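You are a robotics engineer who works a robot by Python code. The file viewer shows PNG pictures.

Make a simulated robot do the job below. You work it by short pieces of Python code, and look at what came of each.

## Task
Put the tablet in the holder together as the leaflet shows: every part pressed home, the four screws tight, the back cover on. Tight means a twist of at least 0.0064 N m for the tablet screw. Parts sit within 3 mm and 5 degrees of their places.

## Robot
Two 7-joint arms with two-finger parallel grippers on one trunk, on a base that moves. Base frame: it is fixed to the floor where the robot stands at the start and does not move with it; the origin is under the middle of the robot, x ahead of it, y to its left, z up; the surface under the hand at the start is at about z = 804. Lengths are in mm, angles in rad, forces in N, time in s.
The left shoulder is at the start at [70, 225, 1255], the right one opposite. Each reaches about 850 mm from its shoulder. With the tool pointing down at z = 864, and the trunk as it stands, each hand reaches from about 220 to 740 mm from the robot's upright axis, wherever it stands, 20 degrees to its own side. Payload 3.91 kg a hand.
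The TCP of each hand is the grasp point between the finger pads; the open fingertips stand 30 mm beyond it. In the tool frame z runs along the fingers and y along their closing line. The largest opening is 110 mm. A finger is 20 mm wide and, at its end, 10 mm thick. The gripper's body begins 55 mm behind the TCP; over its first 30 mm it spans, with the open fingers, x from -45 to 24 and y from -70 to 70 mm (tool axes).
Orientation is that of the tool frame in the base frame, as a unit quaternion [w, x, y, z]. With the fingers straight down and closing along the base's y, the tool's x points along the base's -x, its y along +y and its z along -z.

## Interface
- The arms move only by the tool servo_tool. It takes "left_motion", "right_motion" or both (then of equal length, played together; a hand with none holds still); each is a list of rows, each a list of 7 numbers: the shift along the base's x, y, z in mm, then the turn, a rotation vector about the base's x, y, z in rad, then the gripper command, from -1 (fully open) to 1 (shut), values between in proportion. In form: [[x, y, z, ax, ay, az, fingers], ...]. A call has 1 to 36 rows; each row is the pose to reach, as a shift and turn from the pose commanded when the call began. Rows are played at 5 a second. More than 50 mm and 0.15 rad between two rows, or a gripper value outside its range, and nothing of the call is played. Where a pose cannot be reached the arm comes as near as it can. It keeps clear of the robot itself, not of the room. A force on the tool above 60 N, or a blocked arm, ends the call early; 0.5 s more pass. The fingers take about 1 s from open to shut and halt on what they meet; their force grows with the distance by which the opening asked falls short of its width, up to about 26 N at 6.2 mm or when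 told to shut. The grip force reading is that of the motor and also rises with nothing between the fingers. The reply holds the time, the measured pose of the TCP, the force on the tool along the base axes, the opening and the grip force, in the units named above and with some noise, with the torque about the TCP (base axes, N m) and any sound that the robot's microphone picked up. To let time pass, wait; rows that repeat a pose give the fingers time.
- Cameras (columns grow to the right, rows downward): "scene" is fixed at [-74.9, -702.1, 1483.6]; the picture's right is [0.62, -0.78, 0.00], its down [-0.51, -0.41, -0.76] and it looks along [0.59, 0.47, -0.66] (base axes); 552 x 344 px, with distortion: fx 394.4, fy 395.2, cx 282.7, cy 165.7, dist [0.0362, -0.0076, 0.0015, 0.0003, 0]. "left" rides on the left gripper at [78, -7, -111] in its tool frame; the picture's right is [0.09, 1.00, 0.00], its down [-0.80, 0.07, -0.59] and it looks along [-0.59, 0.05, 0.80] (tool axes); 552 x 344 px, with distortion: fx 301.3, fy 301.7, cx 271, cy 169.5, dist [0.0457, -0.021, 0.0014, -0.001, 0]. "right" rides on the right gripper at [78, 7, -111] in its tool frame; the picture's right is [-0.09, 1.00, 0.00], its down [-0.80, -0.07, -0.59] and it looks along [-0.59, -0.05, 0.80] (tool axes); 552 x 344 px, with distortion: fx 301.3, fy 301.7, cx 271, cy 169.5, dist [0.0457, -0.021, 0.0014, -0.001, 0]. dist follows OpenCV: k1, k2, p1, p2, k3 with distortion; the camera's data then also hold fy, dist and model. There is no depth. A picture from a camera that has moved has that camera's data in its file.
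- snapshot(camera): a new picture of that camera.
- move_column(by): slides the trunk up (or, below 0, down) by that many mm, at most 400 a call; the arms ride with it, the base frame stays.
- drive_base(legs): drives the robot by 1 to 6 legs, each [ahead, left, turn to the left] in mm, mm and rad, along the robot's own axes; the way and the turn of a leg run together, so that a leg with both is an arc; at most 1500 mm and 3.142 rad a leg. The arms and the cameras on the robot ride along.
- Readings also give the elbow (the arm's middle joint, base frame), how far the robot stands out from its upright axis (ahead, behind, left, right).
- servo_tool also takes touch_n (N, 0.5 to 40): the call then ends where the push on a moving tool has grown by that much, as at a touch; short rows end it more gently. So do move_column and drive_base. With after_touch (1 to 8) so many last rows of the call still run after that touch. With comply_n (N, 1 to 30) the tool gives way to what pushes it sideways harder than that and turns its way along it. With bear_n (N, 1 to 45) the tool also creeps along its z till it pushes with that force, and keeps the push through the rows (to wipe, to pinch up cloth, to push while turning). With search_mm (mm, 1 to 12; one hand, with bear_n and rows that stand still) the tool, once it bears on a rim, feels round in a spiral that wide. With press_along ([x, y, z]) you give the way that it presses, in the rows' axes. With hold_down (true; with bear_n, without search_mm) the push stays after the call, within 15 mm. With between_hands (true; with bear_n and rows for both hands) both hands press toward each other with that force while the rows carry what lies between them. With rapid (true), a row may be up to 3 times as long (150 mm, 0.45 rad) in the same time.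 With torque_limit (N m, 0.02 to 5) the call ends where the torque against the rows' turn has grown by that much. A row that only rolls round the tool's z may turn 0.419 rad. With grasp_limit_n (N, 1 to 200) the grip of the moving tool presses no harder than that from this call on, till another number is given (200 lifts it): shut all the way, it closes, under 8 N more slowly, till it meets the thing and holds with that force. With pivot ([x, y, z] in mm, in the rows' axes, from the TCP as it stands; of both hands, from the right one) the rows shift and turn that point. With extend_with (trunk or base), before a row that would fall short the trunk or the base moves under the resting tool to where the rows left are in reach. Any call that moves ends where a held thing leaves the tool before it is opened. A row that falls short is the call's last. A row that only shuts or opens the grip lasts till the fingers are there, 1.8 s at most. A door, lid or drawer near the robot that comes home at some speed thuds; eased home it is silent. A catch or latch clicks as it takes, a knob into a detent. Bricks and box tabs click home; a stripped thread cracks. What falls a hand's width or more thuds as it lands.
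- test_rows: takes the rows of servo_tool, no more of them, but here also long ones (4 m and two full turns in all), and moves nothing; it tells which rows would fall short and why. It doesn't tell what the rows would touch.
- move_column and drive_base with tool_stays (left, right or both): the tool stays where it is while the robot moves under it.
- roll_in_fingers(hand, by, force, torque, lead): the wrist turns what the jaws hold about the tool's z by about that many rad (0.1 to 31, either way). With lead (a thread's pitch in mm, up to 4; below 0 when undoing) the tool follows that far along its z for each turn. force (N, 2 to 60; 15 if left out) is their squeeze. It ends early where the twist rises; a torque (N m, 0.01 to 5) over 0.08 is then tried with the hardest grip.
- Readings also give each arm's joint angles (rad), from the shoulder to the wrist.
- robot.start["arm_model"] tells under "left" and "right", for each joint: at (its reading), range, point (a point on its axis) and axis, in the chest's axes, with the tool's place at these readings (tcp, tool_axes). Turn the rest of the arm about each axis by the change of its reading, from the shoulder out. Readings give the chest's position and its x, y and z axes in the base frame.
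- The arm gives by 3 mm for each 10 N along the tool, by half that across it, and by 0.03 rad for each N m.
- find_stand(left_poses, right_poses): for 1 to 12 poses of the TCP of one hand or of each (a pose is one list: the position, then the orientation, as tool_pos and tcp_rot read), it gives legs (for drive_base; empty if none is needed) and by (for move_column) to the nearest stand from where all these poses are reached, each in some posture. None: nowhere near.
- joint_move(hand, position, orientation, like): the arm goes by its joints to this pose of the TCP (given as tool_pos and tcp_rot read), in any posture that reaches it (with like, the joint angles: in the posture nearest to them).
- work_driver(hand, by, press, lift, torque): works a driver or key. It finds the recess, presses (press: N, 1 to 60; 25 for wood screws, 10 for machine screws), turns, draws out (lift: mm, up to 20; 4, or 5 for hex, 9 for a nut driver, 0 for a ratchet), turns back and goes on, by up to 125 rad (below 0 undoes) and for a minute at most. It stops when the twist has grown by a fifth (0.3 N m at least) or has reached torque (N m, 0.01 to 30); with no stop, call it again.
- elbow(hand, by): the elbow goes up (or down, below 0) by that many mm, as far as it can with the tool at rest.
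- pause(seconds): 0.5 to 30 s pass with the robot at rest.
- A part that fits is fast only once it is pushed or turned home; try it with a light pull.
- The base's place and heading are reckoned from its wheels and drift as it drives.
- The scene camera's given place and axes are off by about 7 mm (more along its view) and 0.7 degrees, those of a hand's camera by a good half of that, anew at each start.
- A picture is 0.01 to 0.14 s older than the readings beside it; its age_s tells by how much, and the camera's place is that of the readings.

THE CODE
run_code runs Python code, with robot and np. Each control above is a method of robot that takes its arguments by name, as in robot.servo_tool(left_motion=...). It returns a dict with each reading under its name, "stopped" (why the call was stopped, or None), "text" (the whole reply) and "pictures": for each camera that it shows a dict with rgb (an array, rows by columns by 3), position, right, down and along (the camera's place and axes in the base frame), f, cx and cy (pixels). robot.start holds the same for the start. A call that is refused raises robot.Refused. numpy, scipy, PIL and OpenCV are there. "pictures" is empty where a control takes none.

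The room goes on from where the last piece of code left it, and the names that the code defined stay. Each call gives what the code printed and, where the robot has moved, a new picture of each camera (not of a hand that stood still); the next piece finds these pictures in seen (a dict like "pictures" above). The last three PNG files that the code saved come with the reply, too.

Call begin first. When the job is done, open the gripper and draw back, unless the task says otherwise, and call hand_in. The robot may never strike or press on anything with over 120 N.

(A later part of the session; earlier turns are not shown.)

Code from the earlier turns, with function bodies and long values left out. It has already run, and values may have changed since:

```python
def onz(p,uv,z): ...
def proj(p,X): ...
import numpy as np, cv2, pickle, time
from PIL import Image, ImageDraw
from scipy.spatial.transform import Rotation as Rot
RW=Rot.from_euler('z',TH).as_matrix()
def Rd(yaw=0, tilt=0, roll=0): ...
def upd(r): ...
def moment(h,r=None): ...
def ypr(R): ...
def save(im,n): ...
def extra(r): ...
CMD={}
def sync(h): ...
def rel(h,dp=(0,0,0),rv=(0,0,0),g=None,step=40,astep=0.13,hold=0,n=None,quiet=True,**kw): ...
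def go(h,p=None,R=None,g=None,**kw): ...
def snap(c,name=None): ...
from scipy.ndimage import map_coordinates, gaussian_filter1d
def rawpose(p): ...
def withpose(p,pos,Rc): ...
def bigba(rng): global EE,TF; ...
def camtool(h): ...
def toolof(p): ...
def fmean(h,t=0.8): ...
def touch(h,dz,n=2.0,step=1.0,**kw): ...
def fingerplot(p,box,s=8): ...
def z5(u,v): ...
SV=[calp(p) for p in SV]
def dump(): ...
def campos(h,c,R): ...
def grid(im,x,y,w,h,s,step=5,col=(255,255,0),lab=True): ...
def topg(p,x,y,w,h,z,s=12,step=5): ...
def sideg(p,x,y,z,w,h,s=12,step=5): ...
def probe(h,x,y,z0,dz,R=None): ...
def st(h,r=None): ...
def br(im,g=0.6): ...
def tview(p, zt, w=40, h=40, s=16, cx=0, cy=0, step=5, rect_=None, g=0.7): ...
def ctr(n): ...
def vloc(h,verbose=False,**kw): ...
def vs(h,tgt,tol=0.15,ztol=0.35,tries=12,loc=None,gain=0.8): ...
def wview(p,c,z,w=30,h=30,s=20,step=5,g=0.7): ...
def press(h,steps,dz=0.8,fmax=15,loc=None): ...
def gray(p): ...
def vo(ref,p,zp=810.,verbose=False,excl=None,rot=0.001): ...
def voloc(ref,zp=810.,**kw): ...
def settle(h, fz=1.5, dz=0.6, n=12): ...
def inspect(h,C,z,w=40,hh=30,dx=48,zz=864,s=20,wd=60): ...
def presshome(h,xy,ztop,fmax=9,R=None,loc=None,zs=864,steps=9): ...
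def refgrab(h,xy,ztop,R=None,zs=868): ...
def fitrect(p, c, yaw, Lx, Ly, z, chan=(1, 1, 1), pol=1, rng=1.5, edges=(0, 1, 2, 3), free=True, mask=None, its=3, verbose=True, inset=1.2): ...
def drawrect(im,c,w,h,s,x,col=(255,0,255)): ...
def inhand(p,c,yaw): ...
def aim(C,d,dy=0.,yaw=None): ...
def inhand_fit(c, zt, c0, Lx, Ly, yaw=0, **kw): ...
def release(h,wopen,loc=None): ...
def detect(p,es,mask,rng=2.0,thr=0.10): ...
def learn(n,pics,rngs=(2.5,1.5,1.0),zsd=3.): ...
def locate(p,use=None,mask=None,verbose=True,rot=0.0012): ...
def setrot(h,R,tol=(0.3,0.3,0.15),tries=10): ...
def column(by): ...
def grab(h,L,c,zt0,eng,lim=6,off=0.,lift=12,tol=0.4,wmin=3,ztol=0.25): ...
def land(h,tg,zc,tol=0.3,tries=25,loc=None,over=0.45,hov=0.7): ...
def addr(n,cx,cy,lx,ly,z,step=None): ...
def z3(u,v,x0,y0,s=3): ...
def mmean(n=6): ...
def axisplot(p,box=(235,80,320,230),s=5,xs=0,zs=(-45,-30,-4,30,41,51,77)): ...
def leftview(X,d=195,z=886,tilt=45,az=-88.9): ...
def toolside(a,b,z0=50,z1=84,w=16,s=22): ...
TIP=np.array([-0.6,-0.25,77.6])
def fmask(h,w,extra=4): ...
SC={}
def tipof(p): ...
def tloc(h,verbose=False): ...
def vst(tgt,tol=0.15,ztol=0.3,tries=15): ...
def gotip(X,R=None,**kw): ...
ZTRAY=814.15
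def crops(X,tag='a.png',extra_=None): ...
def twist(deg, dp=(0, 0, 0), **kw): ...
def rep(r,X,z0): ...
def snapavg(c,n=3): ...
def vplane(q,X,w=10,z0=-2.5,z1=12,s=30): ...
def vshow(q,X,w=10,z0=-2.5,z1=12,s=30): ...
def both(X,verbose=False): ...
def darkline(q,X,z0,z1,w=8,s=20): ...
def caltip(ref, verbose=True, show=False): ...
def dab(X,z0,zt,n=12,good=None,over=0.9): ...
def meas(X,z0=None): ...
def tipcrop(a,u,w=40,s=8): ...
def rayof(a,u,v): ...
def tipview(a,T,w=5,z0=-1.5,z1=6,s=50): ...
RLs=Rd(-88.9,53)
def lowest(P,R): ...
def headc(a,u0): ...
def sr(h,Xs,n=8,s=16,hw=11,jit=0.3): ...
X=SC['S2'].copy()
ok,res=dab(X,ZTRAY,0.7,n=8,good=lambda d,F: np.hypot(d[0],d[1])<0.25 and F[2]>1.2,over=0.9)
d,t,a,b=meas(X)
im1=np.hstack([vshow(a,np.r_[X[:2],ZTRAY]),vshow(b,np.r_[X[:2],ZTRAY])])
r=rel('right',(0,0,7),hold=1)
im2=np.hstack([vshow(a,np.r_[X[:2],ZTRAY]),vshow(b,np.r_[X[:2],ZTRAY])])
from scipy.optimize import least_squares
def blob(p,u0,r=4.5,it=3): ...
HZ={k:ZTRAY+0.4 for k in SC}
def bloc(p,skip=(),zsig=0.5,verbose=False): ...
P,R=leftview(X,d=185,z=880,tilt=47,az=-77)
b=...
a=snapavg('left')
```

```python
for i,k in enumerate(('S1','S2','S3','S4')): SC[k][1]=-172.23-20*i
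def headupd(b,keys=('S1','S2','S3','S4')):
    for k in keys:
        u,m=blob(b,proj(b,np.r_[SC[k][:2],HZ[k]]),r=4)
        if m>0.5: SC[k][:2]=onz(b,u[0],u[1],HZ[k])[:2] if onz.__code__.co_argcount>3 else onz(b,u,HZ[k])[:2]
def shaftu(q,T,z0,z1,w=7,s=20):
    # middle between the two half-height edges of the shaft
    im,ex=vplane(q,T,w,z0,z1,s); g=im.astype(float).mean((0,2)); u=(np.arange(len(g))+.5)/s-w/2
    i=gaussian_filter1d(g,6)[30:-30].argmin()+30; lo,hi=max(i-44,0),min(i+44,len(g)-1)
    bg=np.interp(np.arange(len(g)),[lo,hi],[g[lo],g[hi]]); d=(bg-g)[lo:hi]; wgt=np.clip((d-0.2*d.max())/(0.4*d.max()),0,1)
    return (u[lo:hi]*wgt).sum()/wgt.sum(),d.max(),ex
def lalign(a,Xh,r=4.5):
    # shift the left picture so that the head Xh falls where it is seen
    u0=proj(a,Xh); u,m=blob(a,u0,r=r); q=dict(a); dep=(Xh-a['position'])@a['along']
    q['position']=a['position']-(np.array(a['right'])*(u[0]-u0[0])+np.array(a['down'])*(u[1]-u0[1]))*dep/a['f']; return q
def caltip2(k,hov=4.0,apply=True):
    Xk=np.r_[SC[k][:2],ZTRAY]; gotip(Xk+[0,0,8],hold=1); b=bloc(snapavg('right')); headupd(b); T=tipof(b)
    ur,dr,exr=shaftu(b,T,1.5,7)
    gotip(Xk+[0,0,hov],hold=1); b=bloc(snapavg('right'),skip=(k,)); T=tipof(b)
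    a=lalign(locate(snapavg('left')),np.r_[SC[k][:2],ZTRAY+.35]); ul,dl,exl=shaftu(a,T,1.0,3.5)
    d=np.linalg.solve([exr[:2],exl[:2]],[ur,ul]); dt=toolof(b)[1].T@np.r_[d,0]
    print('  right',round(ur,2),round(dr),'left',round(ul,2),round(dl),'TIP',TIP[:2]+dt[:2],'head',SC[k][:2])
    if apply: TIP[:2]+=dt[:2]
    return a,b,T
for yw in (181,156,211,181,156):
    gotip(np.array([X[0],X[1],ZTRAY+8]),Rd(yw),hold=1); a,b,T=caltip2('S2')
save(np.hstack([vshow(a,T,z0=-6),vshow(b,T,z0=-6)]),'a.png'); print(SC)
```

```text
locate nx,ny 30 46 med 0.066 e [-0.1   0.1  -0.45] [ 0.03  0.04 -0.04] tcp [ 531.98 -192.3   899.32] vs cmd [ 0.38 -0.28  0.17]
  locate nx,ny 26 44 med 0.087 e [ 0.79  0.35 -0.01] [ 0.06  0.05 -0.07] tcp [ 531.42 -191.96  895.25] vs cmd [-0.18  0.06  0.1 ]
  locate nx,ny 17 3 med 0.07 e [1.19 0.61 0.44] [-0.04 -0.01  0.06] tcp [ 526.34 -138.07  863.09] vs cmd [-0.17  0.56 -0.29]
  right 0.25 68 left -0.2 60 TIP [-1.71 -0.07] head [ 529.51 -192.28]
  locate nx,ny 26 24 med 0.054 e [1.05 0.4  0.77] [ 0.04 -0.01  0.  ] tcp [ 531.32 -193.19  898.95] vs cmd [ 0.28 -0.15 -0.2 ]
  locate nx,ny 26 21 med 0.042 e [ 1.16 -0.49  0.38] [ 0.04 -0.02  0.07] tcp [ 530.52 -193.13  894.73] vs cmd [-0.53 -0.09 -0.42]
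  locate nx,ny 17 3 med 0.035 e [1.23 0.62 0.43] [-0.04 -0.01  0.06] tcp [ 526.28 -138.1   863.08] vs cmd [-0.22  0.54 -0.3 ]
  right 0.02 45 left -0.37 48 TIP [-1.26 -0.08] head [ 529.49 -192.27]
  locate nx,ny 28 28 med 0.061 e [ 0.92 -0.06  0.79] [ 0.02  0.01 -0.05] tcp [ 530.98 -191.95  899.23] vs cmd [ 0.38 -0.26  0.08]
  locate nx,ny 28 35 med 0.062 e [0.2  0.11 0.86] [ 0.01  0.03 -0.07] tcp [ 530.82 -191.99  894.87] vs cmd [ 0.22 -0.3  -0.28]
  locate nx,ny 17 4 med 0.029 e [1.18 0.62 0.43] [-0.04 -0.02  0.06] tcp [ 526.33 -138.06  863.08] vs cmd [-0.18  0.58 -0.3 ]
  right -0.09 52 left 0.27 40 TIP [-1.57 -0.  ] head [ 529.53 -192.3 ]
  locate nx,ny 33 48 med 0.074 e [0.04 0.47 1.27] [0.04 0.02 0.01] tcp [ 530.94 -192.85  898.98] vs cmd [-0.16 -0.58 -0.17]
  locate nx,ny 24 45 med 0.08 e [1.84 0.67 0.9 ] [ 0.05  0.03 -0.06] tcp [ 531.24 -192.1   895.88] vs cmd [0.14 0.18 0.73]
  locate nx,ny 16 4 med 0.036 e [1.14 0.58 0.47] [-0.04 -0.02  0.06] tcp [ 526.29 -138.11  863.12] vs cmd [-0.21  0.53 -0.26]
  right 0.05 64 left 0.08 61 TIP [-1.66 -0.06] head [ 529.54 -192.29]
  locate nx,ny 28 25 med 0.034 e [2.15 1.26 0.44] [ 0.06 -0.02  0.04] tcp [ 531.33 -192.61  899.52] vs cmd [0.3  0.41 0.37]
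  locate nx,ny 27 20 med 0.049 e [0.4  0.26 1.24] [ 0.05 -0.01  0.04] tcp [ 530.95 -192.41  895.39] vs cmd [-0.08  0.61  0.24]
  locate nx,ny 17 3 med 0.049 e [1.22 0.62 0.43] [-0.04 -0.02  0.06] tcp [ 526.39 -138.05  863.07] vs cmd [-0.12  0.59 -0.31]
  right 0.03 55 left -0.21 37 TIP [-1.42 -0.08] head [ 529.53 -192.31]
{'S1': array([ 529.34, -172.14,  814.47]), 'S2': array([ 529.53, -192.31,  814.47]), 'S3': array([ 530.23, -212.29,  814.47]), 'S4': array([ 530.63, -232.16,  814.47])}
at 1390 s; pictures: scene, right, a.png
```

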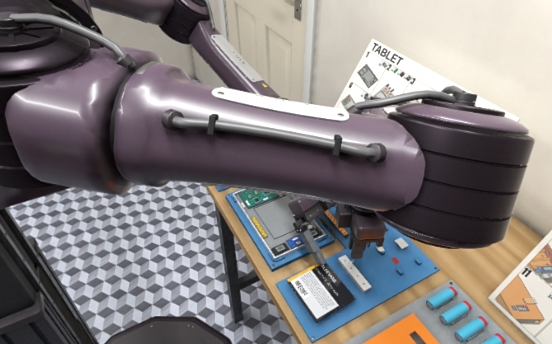

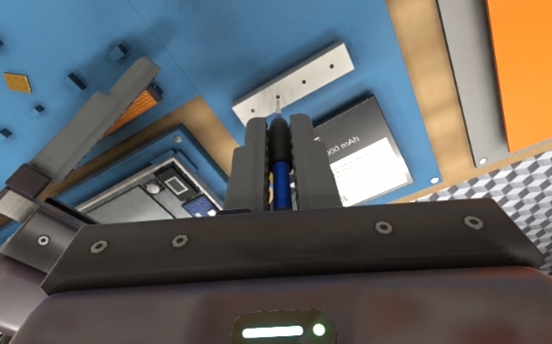

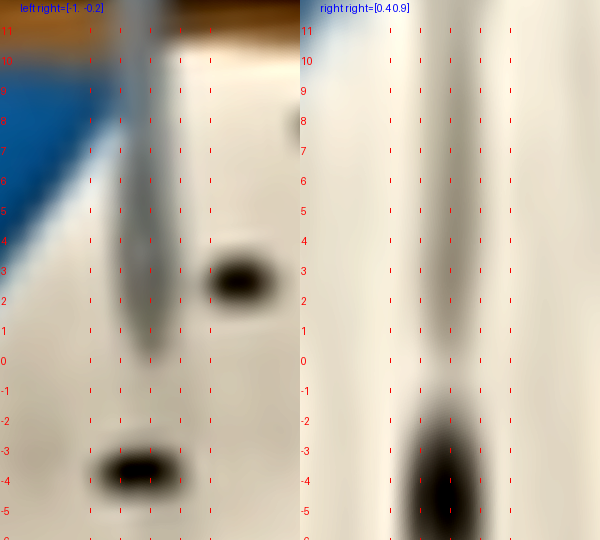

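```python
TIP[:2]=[-1.5,-0.06]
_loc0=locate
def bloc(p,skip=(),zsig=0.5,verbose=False):
    p=locate(p,verbose=False); P=[];U=[]
    for k in SC:
        if k in skip: continue
        Xw=np.r_[SC[k][:2],HZ[k]]; u,m=blob(p,proj(p,Xw),r=4)
        if m>0.5: P.append(Xw);U.append(u)
    if not P: return p
    def f(x):
        q=dict(p); q['position']=p['position']+x; return np.r_[np.concatenate([(proj(q,a)-u)/0.06 for a,u in zip(P,U)]),x[:2]/2,x[2]/zsig]
    s=least_squares(f,np.zeros(3)); q=dict(p); q['position']=p['position']+s.x
    if verbose: print('  bloc n',len(P),'shift',s.x,'res px',s.fun[:-3]*0.06)
    return q
AL=lalign(locate(snapavg('left'),verbose=False),np.r_[SC['S2'][:2],ZTRAY+.35])
def lsnap(n=1):
    q=dict(AL); q['rgb']=snapavg('left',n)['rgb']; return q
def cone(a,T):
    u0=proj(a,T+[0,0,31]); x0,y0=np.round(u0).astype(int); G=a['rgb'][y0-16:y0+17,x0-12:x0+13].astype(float)
    w=np.maximum(G[...,2]-G[...,1]*1.15-10,0); yy,xx=np.mgrid[y0-16:y0+17,x0-12:x0+13]; u=np.array([(w*xx).sum(),(w*yy).sum()])/w.sum()
    dep=(T+[0,0,31]-a['position'])@a['along']; return (u-u0)*dep/a['f']
def Fof(r): return RW.T@np.array(r.get('right_mean force',r['right_contact_force']))
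def tpos(k): return tipof(bloc(snap('right'),skip=(k,)))-np.r_[SC[k][:2],ZTRAY]
def headrise(k):
    a=lsnap(); Xh=np.r_[SC[k][:2],ZTRAY+.35]; u0=proj(a,Xh); u,m=blob(a,u0,r=3.5); return (u-u0)*0.6
LOG=[]
def dab2(k,off=(0,0),zt=-0.4,up_=4.0,hold=2):
    t=tpos(k); r=rel('right',(off[0]-t[0],off[1]-t[1],1.7-t[2]),hold=1); t=tpos(k)
    r=rel('right',((off[0]-t[0])*.6,(off[1]-t[1])*.6,zt-t[2]),hold=hold); extra(r); t=tpos(k); F=Fof(r); c=cone(lsnap(),t+np.r_[SC[k][:2],ZTRAY])
    if up_: rel('right',(0,0,t[2]-zt+up_),hold=1); hr=headrise(k)
    else: hr=None
    print('  t',t,'r %.2f'%np.hypot(*t[:2]),'F',F.round(1),'cone',c,'head',hr); LOG.append((k,t,F,c,hr,ypr(CMD['right'][1])[0])); return t,F,hr
for i in range(16): dab2('S2')
```

```text
locate nx,ny 17 4 med 0.062 e [1.23 0.63 0.43] [-0.04 -0.02  0.06] tcp [ 526.39 -138.05  863.07] vs cmd [-0.11  0.59 -0.32]
  t [ 0.21 -0.38  0.38] r 0.43 F [-0.2 -0.9  1. ] cone [1.19 1.08] head [0.13 0.08]
  t [-0.5  -0.48  0.51] r 0.70 F [-0.8  0.2  2.2] cone [1.31 0.93] head [0.08 0.1 ]
  t [-0.4   0.06  0.32] r 0.41 F [-0.6  0.1  3.2] cone [1.33 1.15] head [ 0.24 -0.05]
  t [ 0.23 -0.21  0.39] r 0.31 F [-0.2 -0.7  2.5] cone [1.13 1.  ] head [ 0.2 -0.1]
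  t [ 0.61 -0.08  0.02] r 0.62 F [ 0.4 -0.3  1.9] cone [1.28 1.47] head [ 0.18 -0.03]
  t [-0.27  0.6   0.01] r 0.66 F [-0.5 -0.5  1.9] cone [1.32 1.44] head [ 0.24 -0.06]
  t [ 0.04 -0.3   0.39] r 0.30 F [0.2 0.  1.1] cone [1.12 1.09] head [ 0.22 -0.03]
  t [-0.49  0.37 -0.04] r 0.61 F [-0.2 -0.3  1.1] cone [1.26 1.57] head [0.09 0.01]
  t [ 0.25 -0.17  0.29] r 0.30 F [-0.2 -0.4  0.2] cone [1.09 1.21] head [0.1  0.01]
  t [0.24 0.37 0.21] r 0.44 F [0.  0.  0.4] cone [1.24 1.25] head [ 0.16 -0.09]
  t [-0.22  0.06  0.26] r 0.22 F [ 0.  -0.4  3.4] cone [1.28 1.15] head [0.11 0.08]
  t [-0.19  0.07  0.39] r 0.20 F [-0.2  0.1  0.9] cone [1.1  1.14] head [ 0.09 -0.21]
  t [-0.4   0.31  0.  ] r 0.50 F [-0.5 -0.5  2.9] cone [1.31 1.4 ] head [0.11 0.06]
  t [-0.86  0.18  0.48] r 0.88 F [-0.1 -0.1  1.3] cone [1.13 0.91] head [ 0.17 -0.12]
  t [0.04 0.18 0.15] r 0.18 F [-0.2  0.3  0.4] cone [1.17 1.38] head [ 0.04 -0.04]
  t [-0.26  0.7   0.  ] r 0.75 F [0.6 0.9 1.4] cone [0.98 1.61] head [ 0.25 -0.2 ]
at 1420 s; pictures: scene
```

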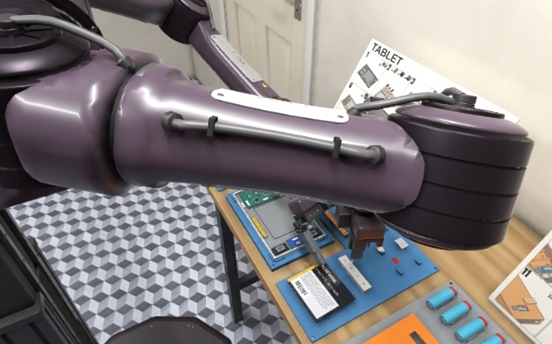

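```python
def state(k,r,tag=''):
    t=tpos(k); F=Fof(r); c=cone(lsnap(),t+np.r_[SC[k][:2],ZTRAY]); print('  ',tag,'t',t[:2],'r %.2f'%np.hypot(*t[:2]),'zc %.2f'%(t[2]+c[1]-1.47),'lat %.2f'%(c[0]-1.2),'F',F.round(1),'Mz',moment('right',r)[2].round(3),'yaw',ypr(CMD['right'][1])[0].round(0)); return t,F
k='S2'
def landc(k,tol=0.3,n=8,zt=-0.3):
    for i in range(n):
        t,F,_=dab2(k,up_=0,zt=zt)
        if np.hypot(*t[:2])<tol: return True
        rel('right',(0,0,2))
    return False
for d in (1.3,2.5):
    landc(k); r=rel('right',(0,0,-d),hold=4); extra(r); state(k,r,'press')
    r=rel('right',(0,0,d+4.5),hold=1); extra(r); print('head',headrise(k)); state(k,r,'up')
save(crops(np.r_[SC[k][:2],ZTRAY+3]),'a.png')
```

```text
t [ 0.   -0.53  0.45] r 0.53 F [0.3 0.2 0.9] cone [1.   1.01] head None
  t [0.59 0.15 0.1 ] r 0.61 F [ 0.1 -0.5  1.8] cone [1.18 1.39] head None
  t [ 0.94 -0.7   0.59] r 1.17 F [-0.2  0.1  0.1] cone [0.95 0.98] head None
  t [-0.32  0.11  0.05] r 0.34 F [0.  0.6 1.4] cone [1.15 1.47] head None
  t [-0.11  0.48 -0.01] r 0.50 F [ 0.3 -0.4 -0.2] cone [1.06 1.51] head None
  t [-0.68  0.15 -0.01] r 0.69 F [-0.5 -0.2  1.2] cone [1.16 1.51] head None
  t [-0.44 -0.35  0.4 ] r 0.56 F [ 0.2 -0.4  1. ] cone [1.07 1.02] head None
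  t [-0.47  0.15  0.04] r 0.49 F [ 0.1 -0.1  1.9] cone [1.22 1.39] head None
   press t [-0.21 -0.36] r 0.41 zc 0.04 lat -0.24 F [-0.2  0.3  0.6] Mz 0.0 yaw 156.0
head [ 0.15 -0.12]
   up t [-0.71 -0.5 ] r 0.87 zc 5.97 lat -0.08 F [ 0.1 -0.4 -0.4] Mz -0.01 yaw 156.0
  t [0.55 0.62 0.24] r 0.83 F [ 0.1 -0.2  0.5] cone [1.03 1.24] head None
  t [0.15 0.21 0.09] r 0.26 F [-0.7 -0.4  3.2] cone [1.41 1.14] head None
   press t [0.77 0.33] r 0.84 zc -0.06 lat 0.04 F [-0.8 -0.9  9.4] Mz 0.0 yaw 156.0
head [ 0.13 -0.23]
   up t [-0.19  0.46] r 0.50 zc 2.99 lat -0.43 F [-0.2  0.5  0. ] Mz 0.02 yaw 156.0
at 1441 s; pictures: scene, a.png
```

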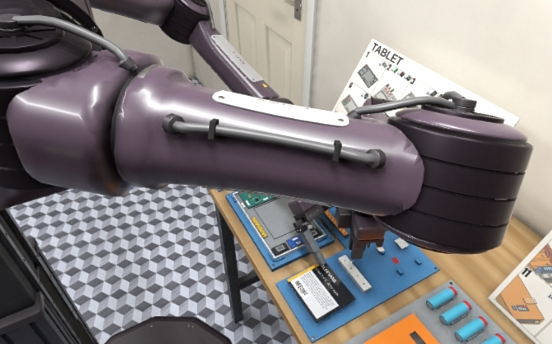

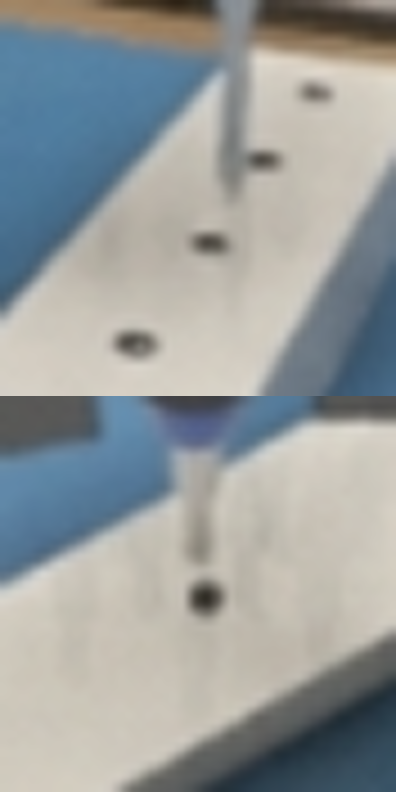

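```python
print(type(SV),len(SV)); 
ks=list(SV.keys()) if isinstance(SV,dict) else range(len(SV))
th=[]
for i in ks:
    im=Image.fromarray(cv2.resize(SV[i]['rgb'],(184,115),interpolation=cv2.INTER_AREA)); ImageDraw.Draw(im).text((2,2),str(i),fill=(255,0,0)); th.append(np.array(im))
while len(th)%6: th.append(np.zeros_like(th[0]))
save(np.vstack([np.hstack(th[i:i+6]) for i in range(0,len(th),6)]),'a.png')
```

```text
<class 'list'> 57
at 1441 s; pictures: a.png
```

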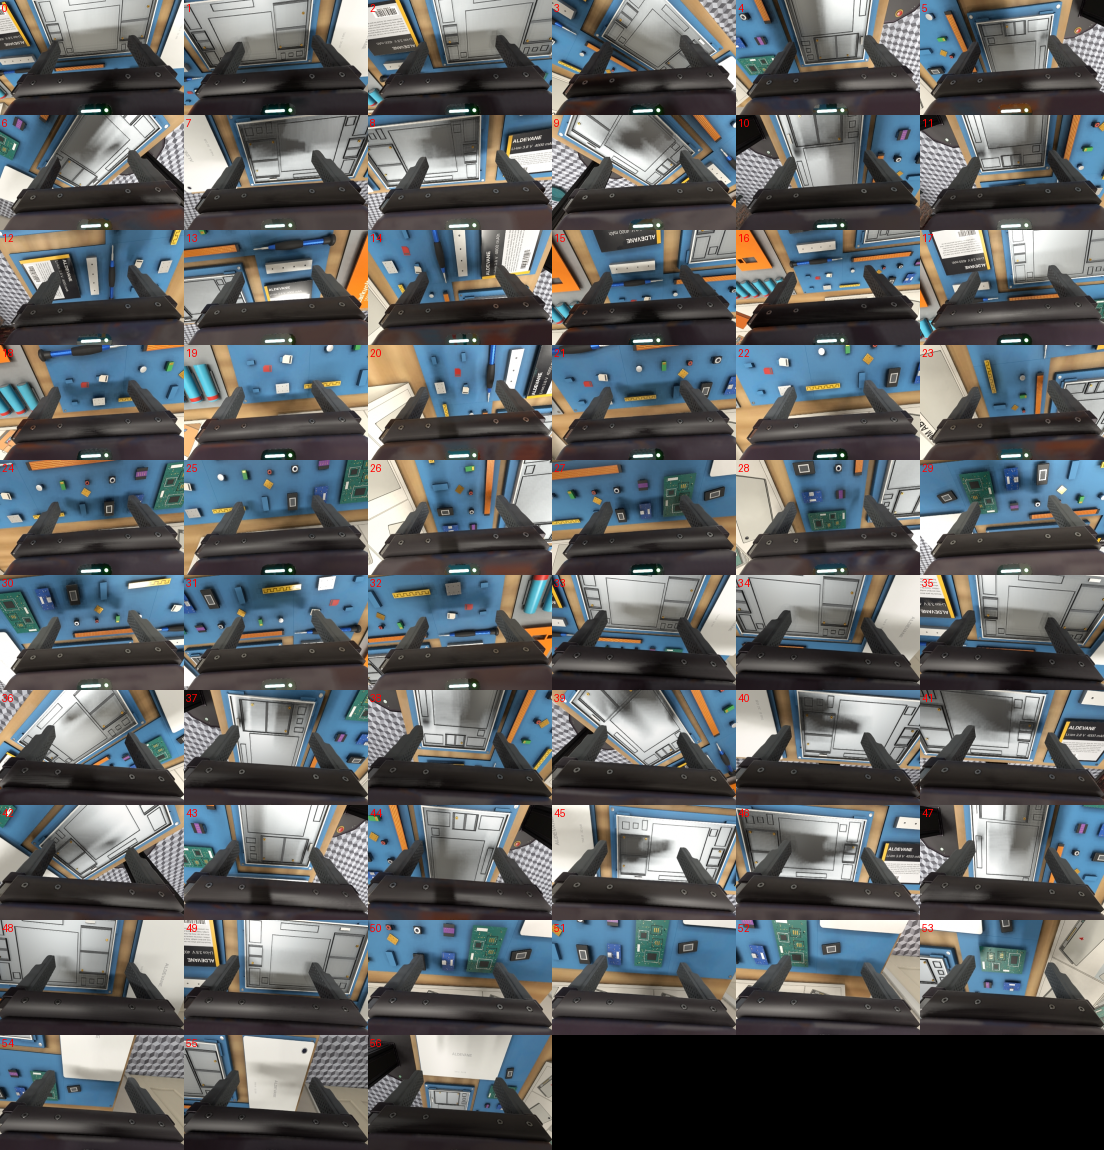

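```python
gotip(np.r_[SC[k][:2],ZTRAY+10],Rd(181),hold=1)
def tp(): return tipof(bloc(snap('right')))-np.r_[SC[k][:2],ZTRAY]
def series(name,f,n=8):
    T=[tp()]
    for i in range(n): f(i); T.append(tp())
    T=np.array(T); print(name,'step sd',np.diff(T,axis=0).std(0),'pos sd',T.std(0)); print('   x',T[:,0],'\n   y',T[:,1])
series('zero',lambda i: rel('right',(0,0,0),hold=1),4)
series('0.002',lambda i: rel('right',(0,0,0.002*(-1)**i),hold=1),6)
series('0.05',lambda i: rel('right',(0,0,0.05*(-1)**i),hold=1),6)
series('0.4',lambda i: rel('right',(0,0,0.4*(-1)**i),hold=1),6)
series('0.4 long hold',lambda i: rel('right',(0,0,0.4*(-1)**i),hold=8),6)
series('0.4 no hold',lambda i: rel('right',(0,0,0.4*(-1)**i),hold=0),6)
series('rot',lambda i: rel('right',(0,0,0),(0,0,0.02*(-1)**i),hold=1),6)
```

```text
zero step sd [0.06 0.03 0.09] pos sd [0.04 0.03 0.05]
   x [ 0.06  0.08 -0.02 -0.04  0.03] 
   y [-0.35 -0.27 -0.27 -0.27 -0.24]
0.002 step sd [0.05 0.01 0.08] pos sd [0.02 0.01 0.04]
   x [0.02 0.05 0.06 0.   0.06 0.   0.06] 
   y [-0.24 -0.22 -0.22 -0.23 -0.23 -0.23 -0.23]
0.05 step sd [0.02 0.01 0.02] pos sd [0.01 0.   0.02]
   x [0.05 0.05 0.05 0.02 0.05 0.05 0.02] 
   y [-0.23 -0.24 -0.23 -0.23 -0.24 -0.23 -0.22]
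0.4 step sd [0.15 0.3  0.45] pos sd [0.09 0.3  0.35]
   x [ 0.01  0.23 -0.06 -0.06  0.02  0.04  0.01] 
   y [-0.23  0.58  0.66  0.64  0.63  0.65  0.65]
0.4 long hold step sd [0.01 0.01 0.02] pos sd [0.01 0.01 0.02]
   x [ 0.01  0.02 -0.   -0.    0.    0.02  0.03] 
   y [0.65 0.64 0.62 0.63 0.62 0.63 0.64]
0.4 no hold step sd [0.01 0.01 0.03] pos sd [0.01 0.01 0.02]
   x [0.03 0.03 0.02 0.01 0.02 0.01 0.  ] 
   y [0.64 0.64 0.65 0.64 0.63 0.64 0.61]
rot step sd [0.61 0.3  0.43] pos sd [0.33 0.22 0.3 ]
   x [-0.01 -0.32  0.19 -0.91 -0.13 -0.19 -0.48] 
   y [ 0.62  0.23  0.09  0.23  0.29 -0.2   0.17]
at 1469 s; pictures: scene, right
```

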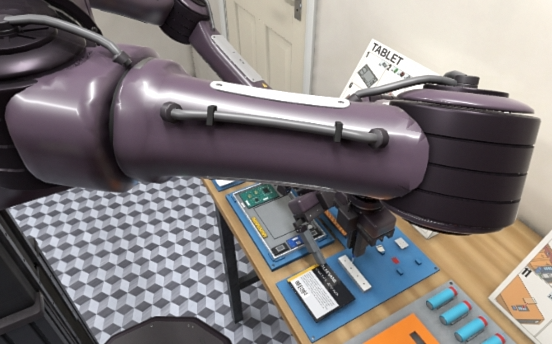

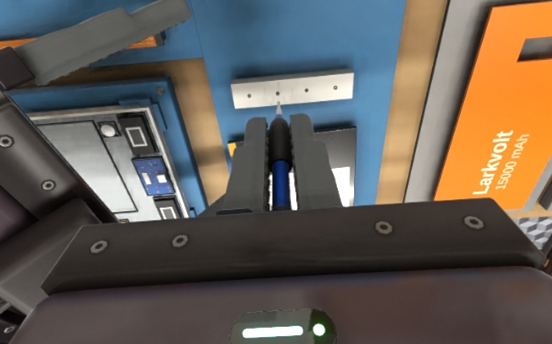

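```python
def caltip2(k,hov=4.0,apply=True):
    Xk=np.r_[SC[k][:2],ZTRAY]; gotip(Xk+[0,0,8],hold=1); b=bloc(snapavg('right',2)); headupd(b,(k,)); T=tipof(b)
    ur,dr,exr=shaftu(b,T,1.5,7)
    gotip(Xk+[0,0,hov],hold=1); b=bloc(snapavg('right',2),skip=(k,)); T=tipof(b)
    a=lalign(lsnap(2),np.r_[SC[k][:2],ZTRAY+.35]); ul,dl,exl=shaftu(a,T,1.0,3.5)
    d=np.linalg.solve([exr[:2],exl[:2]],[ur,ul]); dt=toolof(b)[1].T@np.r_[d,0]
    print('  right',round(ur,2),round(dr),'left',round(ul,2),round(dl),'TIP',TIP[:2]+dt[:2],'head',SC[k][:2])
    if apply: TIP[:2]+=dt[:2]
    return TIP[:2]+(0 if apply else dt[:2])
def cmdtip(): return CMD['right'][0]+CMD['right'][1]@TIP
gotip(np.r_[SC[k][:2],ZTRAY+8],Rd(181),hold=1)
caltip2(k); TIP[:2]=np.mean([caltip2(k,apply=False) for i in range(3)],0); print(TIP)
BI={}
for yw in (226,196,166,136):
    E=[]
    for i in range(6):
        gotip(np.r_[SC[k][:2],ZTRAY+3.5+i%2],Rd(yw),hold=1); T=tipof(bloc(snap('right'),skip=(k,))); c=cone(lsnap(),T); e=T-cmdtip(); e[2]+=c[1]-1.47; E.append(e)
    BI[yw]=np.mean(E,0); print(yw,BI[yw],np.std(E,0))
```

```text
right -0.42 59 left 0.97 37 TIP [-2.4   0.33] head [ 529.66 -192.28]
  right 0.05 67 left -0.04 61 TIP [-2.37  0.29] head [ 529.65 -192.18]
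  right 0.04 67 left -0.17 52 TIP [-2.24  0.29] head [ 529.59 -192.15]
  right 0.02 73 left -0.15 60 TIP [-2.26  0.32] head [ 529.64 -192.14]
[-2.29  0.3  77.  ]
  locate nx,ny 10 7 med 0.032 e [-0.26  0.84  1.14] [-0.    0.   -0.03] tcp [ 531.52 -190.31  894.73] vs cmd [ 0.51 -0.03  0.08]
  locate nx,ny 10 7 med 0.043 e [0.63 0.28 0.91] [ 0.01 -0.01  0.01] tcp [ 531.64 -190.31  895.58] vs cmd [ 0.62 -0.03 -0.07]
226 [ 0.34  0.08 -0.3 ] [0.15 0.36 0.1 ]
196 [0.04 0.47 0.03] [0.22 0.24 0.42]
166 [0.14 0.27 0.2 ] [0.31 0.26 0.17]
  locate nx,ny 10 1 med 0.026 e [-0.91  0.37 -0.13] [0.02 0.   0.05] tcp [ 532.1  -193.48  895.57] vs cmd [0.61 0.03 0.92]
  locate nx,ny 13 1 med 0.014 e [ 0.6   1.34 -0.13] [ 0.01 -0.01 -0.02] tcp [ 531.83 -193.7   896.2 ] vs cmd [ 0.34 -0.19  0.55]
  locate nx,ny 12 1 med 0.017 e [ 0.31  0.44 -0.37] [0.01 0.   0.  ] tcp [ 531.93 -193.92  895.02] vs cmd [ 0.44 -0.4   0.37]
  locate nx,ny 13 1 med 0.021 e [ 0.23 -0.33 -1.23] [-0.01 -0.   -0.03] tcp [ 531.29 -193.9   895.98] vs cmd [-0.21 -0.38  0.33]
  locate nx,ny 11 0 med 0.025 e [ 0.15 -0.07 -0.03] [-0.   -0.01 -0.  ] tcp [ 531.31 -195.08  893.99] vs cmd [-0.19 -1.57 -0.66]
  locate nx,ny 13 1 med 0.017 e [1.14 0.57 0.3 ] [ 0.02 -0.01  0.02] tcp [ 531.69 -193.1   895.71] vs cmd [0.2  0.42 0.06]
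136 [-0.22  0.11  0.27] [0.3  0.28 0.23]
at 1492 s; pictures: scene, right
```

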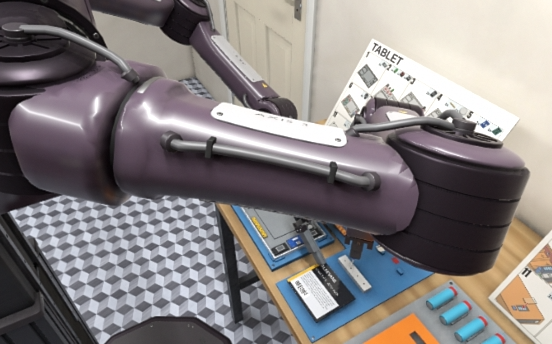

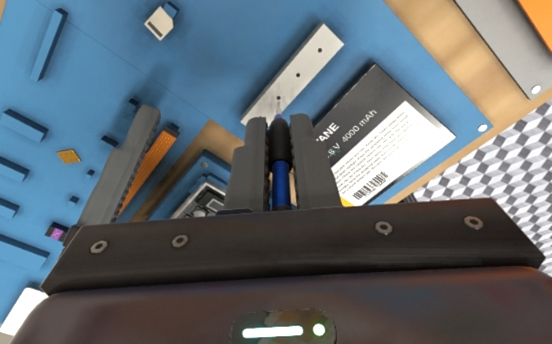

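```python
BIAS=np.array([0.08,0.23,0.05])
def tiprows(path):
    p0,R0=CMD['right']; rows=[]
    for T,yw in path:
        R=Rd(yw); P=np.array(T,float)-R@TIP
        rows.append([*map(float,RW@(P-p0)),*map(float,RW@Rot.from_matrix(R@R0.T).as_rotvec()),1.0])
    return rows,P,R
def tippath(path,**kw):
    rows,P,R=tiprows(path); r=robot.servo_tool(right_motion=rows,**kw); upd(r)
    if r['stopped']: print('STOP',r['stopped']); sync('right')
    else: CMD['right']=[P,R]
    extra(r); return r
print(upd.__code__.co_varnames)
X0=np.r_[SC[k][:2],ZTRAY]-BIAS
gotip(X0+[0,0,3],Rd(252),hold=1)
zs=[1.5,0.3,-0.5]+[-0.8]*15+[0,2,5,6]
r=tippath([(X0+[0,0,z],252-7*(i+1)) for i,z in enumerate(zs)][:22])
print('head',headrise(k)); gotip(X0+[0,0,6],Rd(156),hold=1); save(crops(np.r_[SC[k][:2],ZTRAY+3]),'a.png')
```

```text
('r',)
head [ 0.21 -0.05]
at 1502 s; pictures: scene, right, a.png
```

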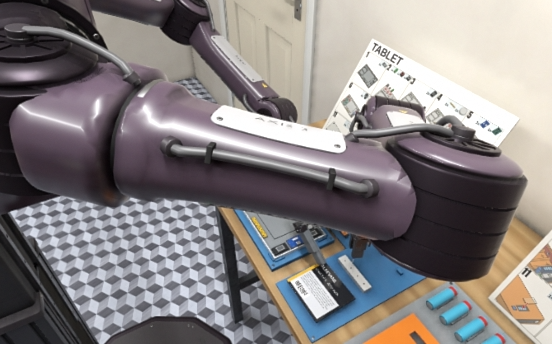

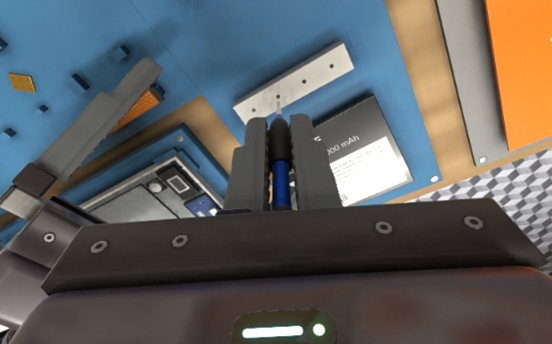

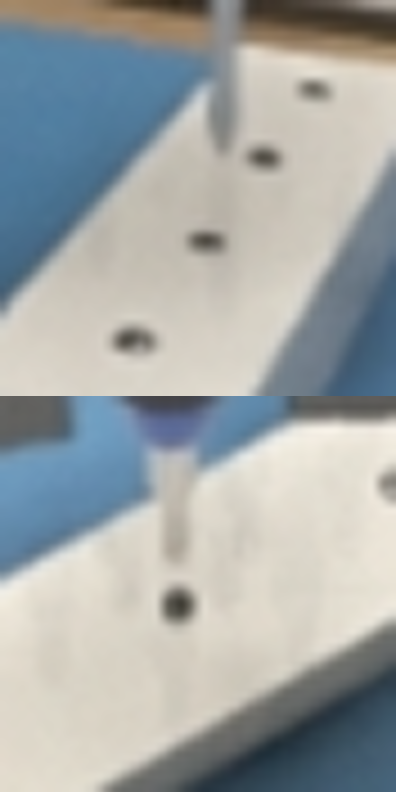

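```python
gotip(X0+[0,0,8],Rd(181),hold=1); caltip2(k)
for rep_ in range(3):
    X0=np.r_[SC[k][:2],ZTRAY]-BIAS
    gotip(X0+[0,0,3],Rd(282),hold=1)
    zs=[1.5,0.3,-0.5]+[-0.8]*15
    r=tippath([(X0+[0,0,z],282-7*(i+1)) for i,z in enumerate(zs)]+[(X0+[0,0,-.8],282-7*18)]*2); state(k,r,'twisted')
    r=rel('right',(0,0,6),hold=1); print('head',headrise(k))
    gotip(X0+[0,0,8],Rd(181),hold=1); caltip2(k)
```

```text
right 0.07 68 left 0.07 76 TIP [-2.38  0.23] head [ 529.7  -192.06]
   twisted t [-0.01 -0.11] r 0.11 zc 0.09 lat 0.68 F [0.1 0.1 2.9] Mz 0.04 yaw 156.0
head [0.09 0.01]
  right 0.02 71 left 0.25 75 TIP [-2.63  0.2 ] head [ 529.68 -192.44]
   twisted t [-0.11  0.13] r 0.17 zc 0.08 lat 0.90 F [ 0.9 -0.   2.8] Mz -0.01 yaw 156.0
head [0.3 0. ]
  right 0.09 69 left -0.57 74 TIP [-2.07  0.12] head [ 529.68 -192.44]
   twisted t [ 0.06 -0.12] r 0.13 zc -0.15 lat 0.20 F [-0.4  0.2  2.5] Mz -0.02 yaw 156.0
head [ 0.1  -0.08]
  right -0.02 66 left 0.17 76 TIP [-2.24  0.13] head [ 529.65 -192.4 ]
at 1536 s; pictures: scene, right
```

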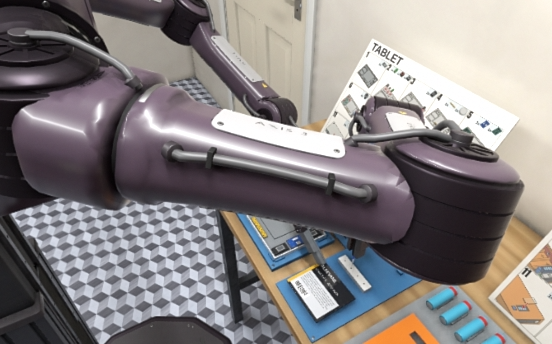

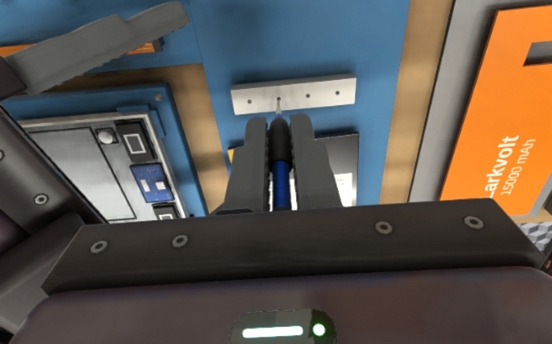

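```python
X0=np.r_[SC[k][:2],ZTRAY]-BIAS
gotip(X0+[0,0,3],Rd(215),hold=1)
path=[(X0+[0,0,z],215) for z in (1,-0.3,-0.9)]+[(X0+[0,0,-.9],215-5*(i+1)) for i in range(9)]+[(X0+[0,0,-.9],170)]*2
r=tippath(path); state(k,r,'twisted'); rel('right',(0,0,6),hold=1)
def right_away():
    rel('right',(0,0,50)); gotip(np.array([480,-350,1000.]),Rd(181))
def closeup(keys,n=6):
    rel('left',(0,0,40)); go('left',(535,-200,900),RLs,g=1); out=[]
    for kk in keys:
        S=SC[kk]; c=np.array([S[0]-1,S[1]+54,841.5+(kk=='S1')]); P=campos('left',c,RLs)
        go('left',P+[0,0,12],RLs); r=go('left',P,RLs,touch_n=3,hold=1); out.append(sr2('left',S,n))
    rel('left',(0,10,30)); return out
def sr2(h,Xs,n=8,s=24,hw=11):
    acc=[]
    for i in range(n):
        rel(h,(0,0.8*(-1)**i,0),hold=0)
        for k_ in range(2):
            a=snap(h); c=headc(a,proj(a,Xs)+[-4,6])
            M=np.array([[-1/s,0,c[0]+hw],[0,-1/s,c[1]+hw]])
            acc.append(cv2.warpAffine(a['rgb'].astype(np.float32),M,(2*hw*s,2*hw*s),flags=cv2.INTER_LANCZOS4|cv2.WARP_INVERSE_MAP,borderMode=cv2.BORDER_REPLICATE))
    m=np.mean(acc,0); m=np.minimum(m,70); m=m+1.0*(m-cv2.GaussianBlur(m,(0,0),s*0.9))
    return (np.clip(m/75,0,1)**0.9*255).astype(np.uint8)
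right_away(); out=closeup(['S1','S2'],8); save(np.hstack(out),'a.png')
```

```text
twisted t [-0.18  0.31] r 0.35 zc -0.02 lat 0.85 F [0.2 0.  2.5] Mz 0.01 yaw 170.0
at 1560 s; pictures: scene, right, left, a.png
```

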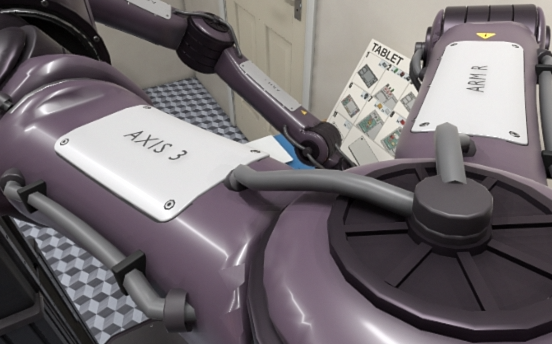

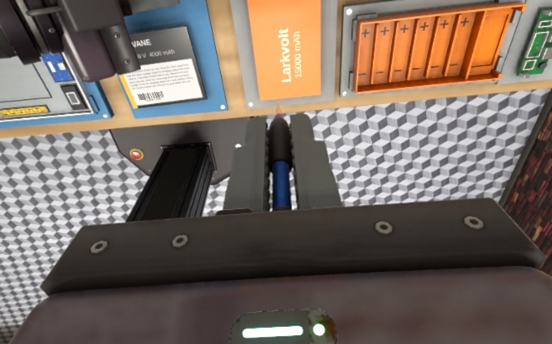

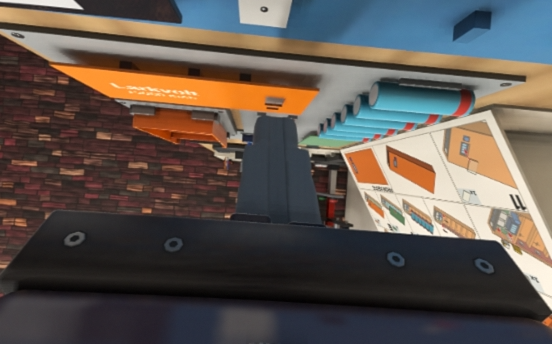

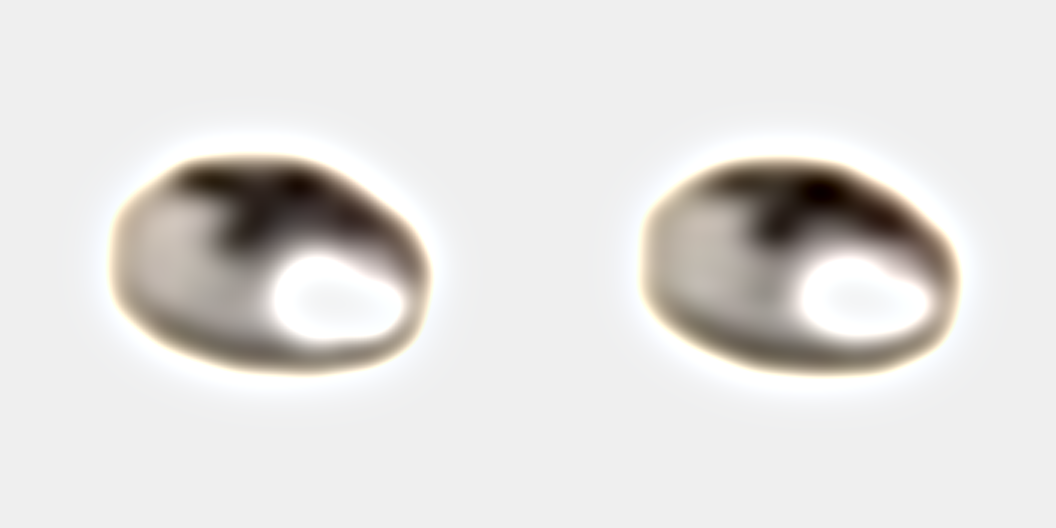

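```python
def left_side(X,az=-77):
    global AL
    P,R=leftview(X,d=185,z=880,tilt=47,az=az); go('left',P+[0,0,25],R,g=-1); go('left',P,R,touch_n=4,hold=1)
    AL=lalign(locate(snapavg('left'),verbose=False),np.r_[X[:2],ZTRAY+.35])
def right_back(k,yw=181):
    gotip(np.r_[SC[k][:2],ZTRAY+70],Rd(yw)); gotip(np.r_[SC[k][:2],ZTRAY+9],Rd(yw),hold=1)
def bias(k,yaws=(196,181,166),n=4):
    E=[]
    for yw in yaws:
        for i in range(n):
            gotip(np.r_[SC[k][:2],ZTRAY+3.5+i%2],Rd(yw),hold=1); T=tipof(bloc(snap('right'),skip=(k,))); e=T-cmdtip(); E.append(e)
    print('  bias',np.mean(E,0),np.std(E,0)); return np.mean(E,0)
left_side(SC[k]); right_back(k); caltip2(k); caltip2(k); BIAS=bias(k); BIAS[2]-=0.25
X0=np.r_[SC[k][:2],ZTRAY]-BIAS
gotip(X0+[0,0,3],Rd(262),hold=1)
zs=[1.5,0.3,-0.5]+[-1.0]*27
path=[(X0+[0,0,z],262-5*(i+1)) for i,z in enumerate(zs)]; path+=[path[-1]]*2
r=tippath(path); print(Fof(r),path[-1][1]); save(crops(np.r_[SC[k][:2],ZTRAY+3]),'b.png'); rel('right',(0,0,6),hold=1)
gotip(X0+[0,0,8],Rd(181),hold=1); caltip2(k)
right_away(); out=closeup(['S2'],8); save(np.hstack(out),'a.png')
```

```text
locate nx,ny 19 1 med 0.026 e [0.71 0.09 0.62] [-0.04 -0.01  0.05] tcp [ 527.03 -137.17  863.73] vs cmd [0.62 1.63 0.35]
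  right -0.02 66 left -0.19 70 TIP [-2.04  0.15] head [ 529.65 -192.4 ]
  right -0.01 68 left 0.19 71 TIP [-2.23  0.16] head [ 529.57 -192.47]
  bias [0.4  0.26 0.53] [0.32 0.32 0.13]
[-0.01  0.11  2.57] 112
  right -0.01 69 left -0.31 63 TIP [-1.9   0.18] head [ 529.74 -192.19]
at 1603 s; pictures: scene, b.png, a.png
```

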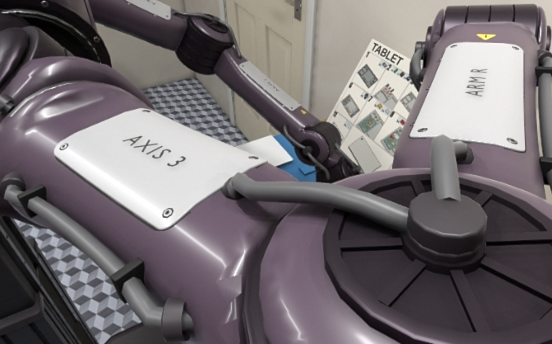

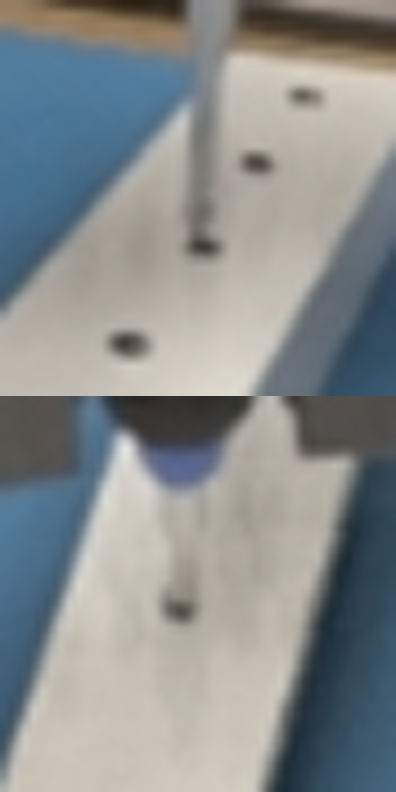

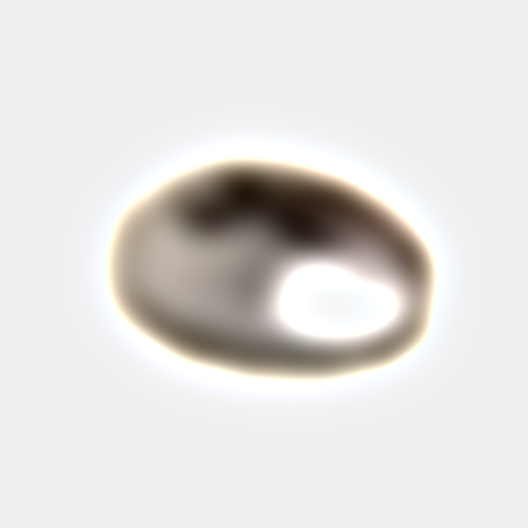

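```python
def lsnap2(k,n=1):
    q=dict(AL); q['rgb']=snapavg('left',n)['rgb']; D=[]
    for kk in SC:
        if kk==k or kk=='S4': continue
        Xh=np.r_[SC[kk][:2],ZTRAY+.35]; u0=proj(q,Xh); u,m=blob(q,u0,r=3.5)
        if u is not None: D.append((u-u0)*((Xh-q['position'])@q['along'])/q['f'])
    D=np.mean(D,0); q['position']=q['position']-np.array(q['right'])*D[0]-np.array(q['down'])*D[1]; return q
def hrise(k,a=None):
    a=a or lsnap2(k); Xh=np.r_[SC[k][:2],ZTRAY+.35]; u0=proj(a,Xh); u,m=blob(a,u0,r=3.5); return np.r_[(u-u0)*0.6,m]
left_side(SC[k]); right_back(k); caltip2(k); caltip2(k); BIAS=bias(k); BIAS[2]-=0.25
X0=np.r_[SC[k][:2],ZTRAY]-BIAS; TAP=[]
for yw in np.arange(151,241,5):
    for j in range(3):
        r=tippath([(X0+[0,0,z],yw) for z in (2,0.6,-0.8,-0.8,-0.8)])
        t=tipof(bloc(snap('right'),skip=(k,))); c=cone(lsnap2(k),t); t=t-np.r_[SC[k][:2],ZTRAY]; F=Fof(r)
        tippath([(X0+[0,0,3.5],yw)]*1); hr=hrise(k); TAP.append((yw,*t[:2],t[2]+c[1],F[2],*hr))
        print('%d t %5.2f %5.2f r %.2f zc %.2f F %.1f head %5.2f %5.2f %.1f'%(yw,t[0],t[1],np.hypot(*t[:2]),t[2]+c[1]-1.47,F[2],*hr))
        if hr[1]>0.8: break
    if hr[1]>0.8: break
```

```text
locate nx,ny 18 0 med 0.019 e [ 1.33  0.24 -0.12] [-0.01 -0.01  0.01] tcp [ 525.49 -138.27  864.12] vs cmd [-1.01  0.32  0.74]
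  right -0.02 68 left 0.21 77 TIP [-2.12  0.19] head [ 529.74 -192.1 ]
  right 0.02 66 left -0.05 66 TIP [-2.07  0.17] head [ 529.77 -192.09]
  bias [-0.13  0.21  0.18] [0.36 0.29 0.27]
Traceback (most recent call last):
  File "code135", line 14, in <module>
    r=tippath([(X0+[0,0,z],yw) for z in (2,0.6,-0.8,-0.8,-0.8)])
  File "code131", line 9, in tippath
    rows,P,R=tiprows(path); r=robot.servo_tool(right_motion=rows,**kw); upd(r)
                              ~~~~~~~~~~~~~~~~^^^^^^^^^^^^^^^^^^^^^^^^
Refused: row 1 steps farther than a row can; nothing moved
at 1620 s; pictures: scene, right, left
```

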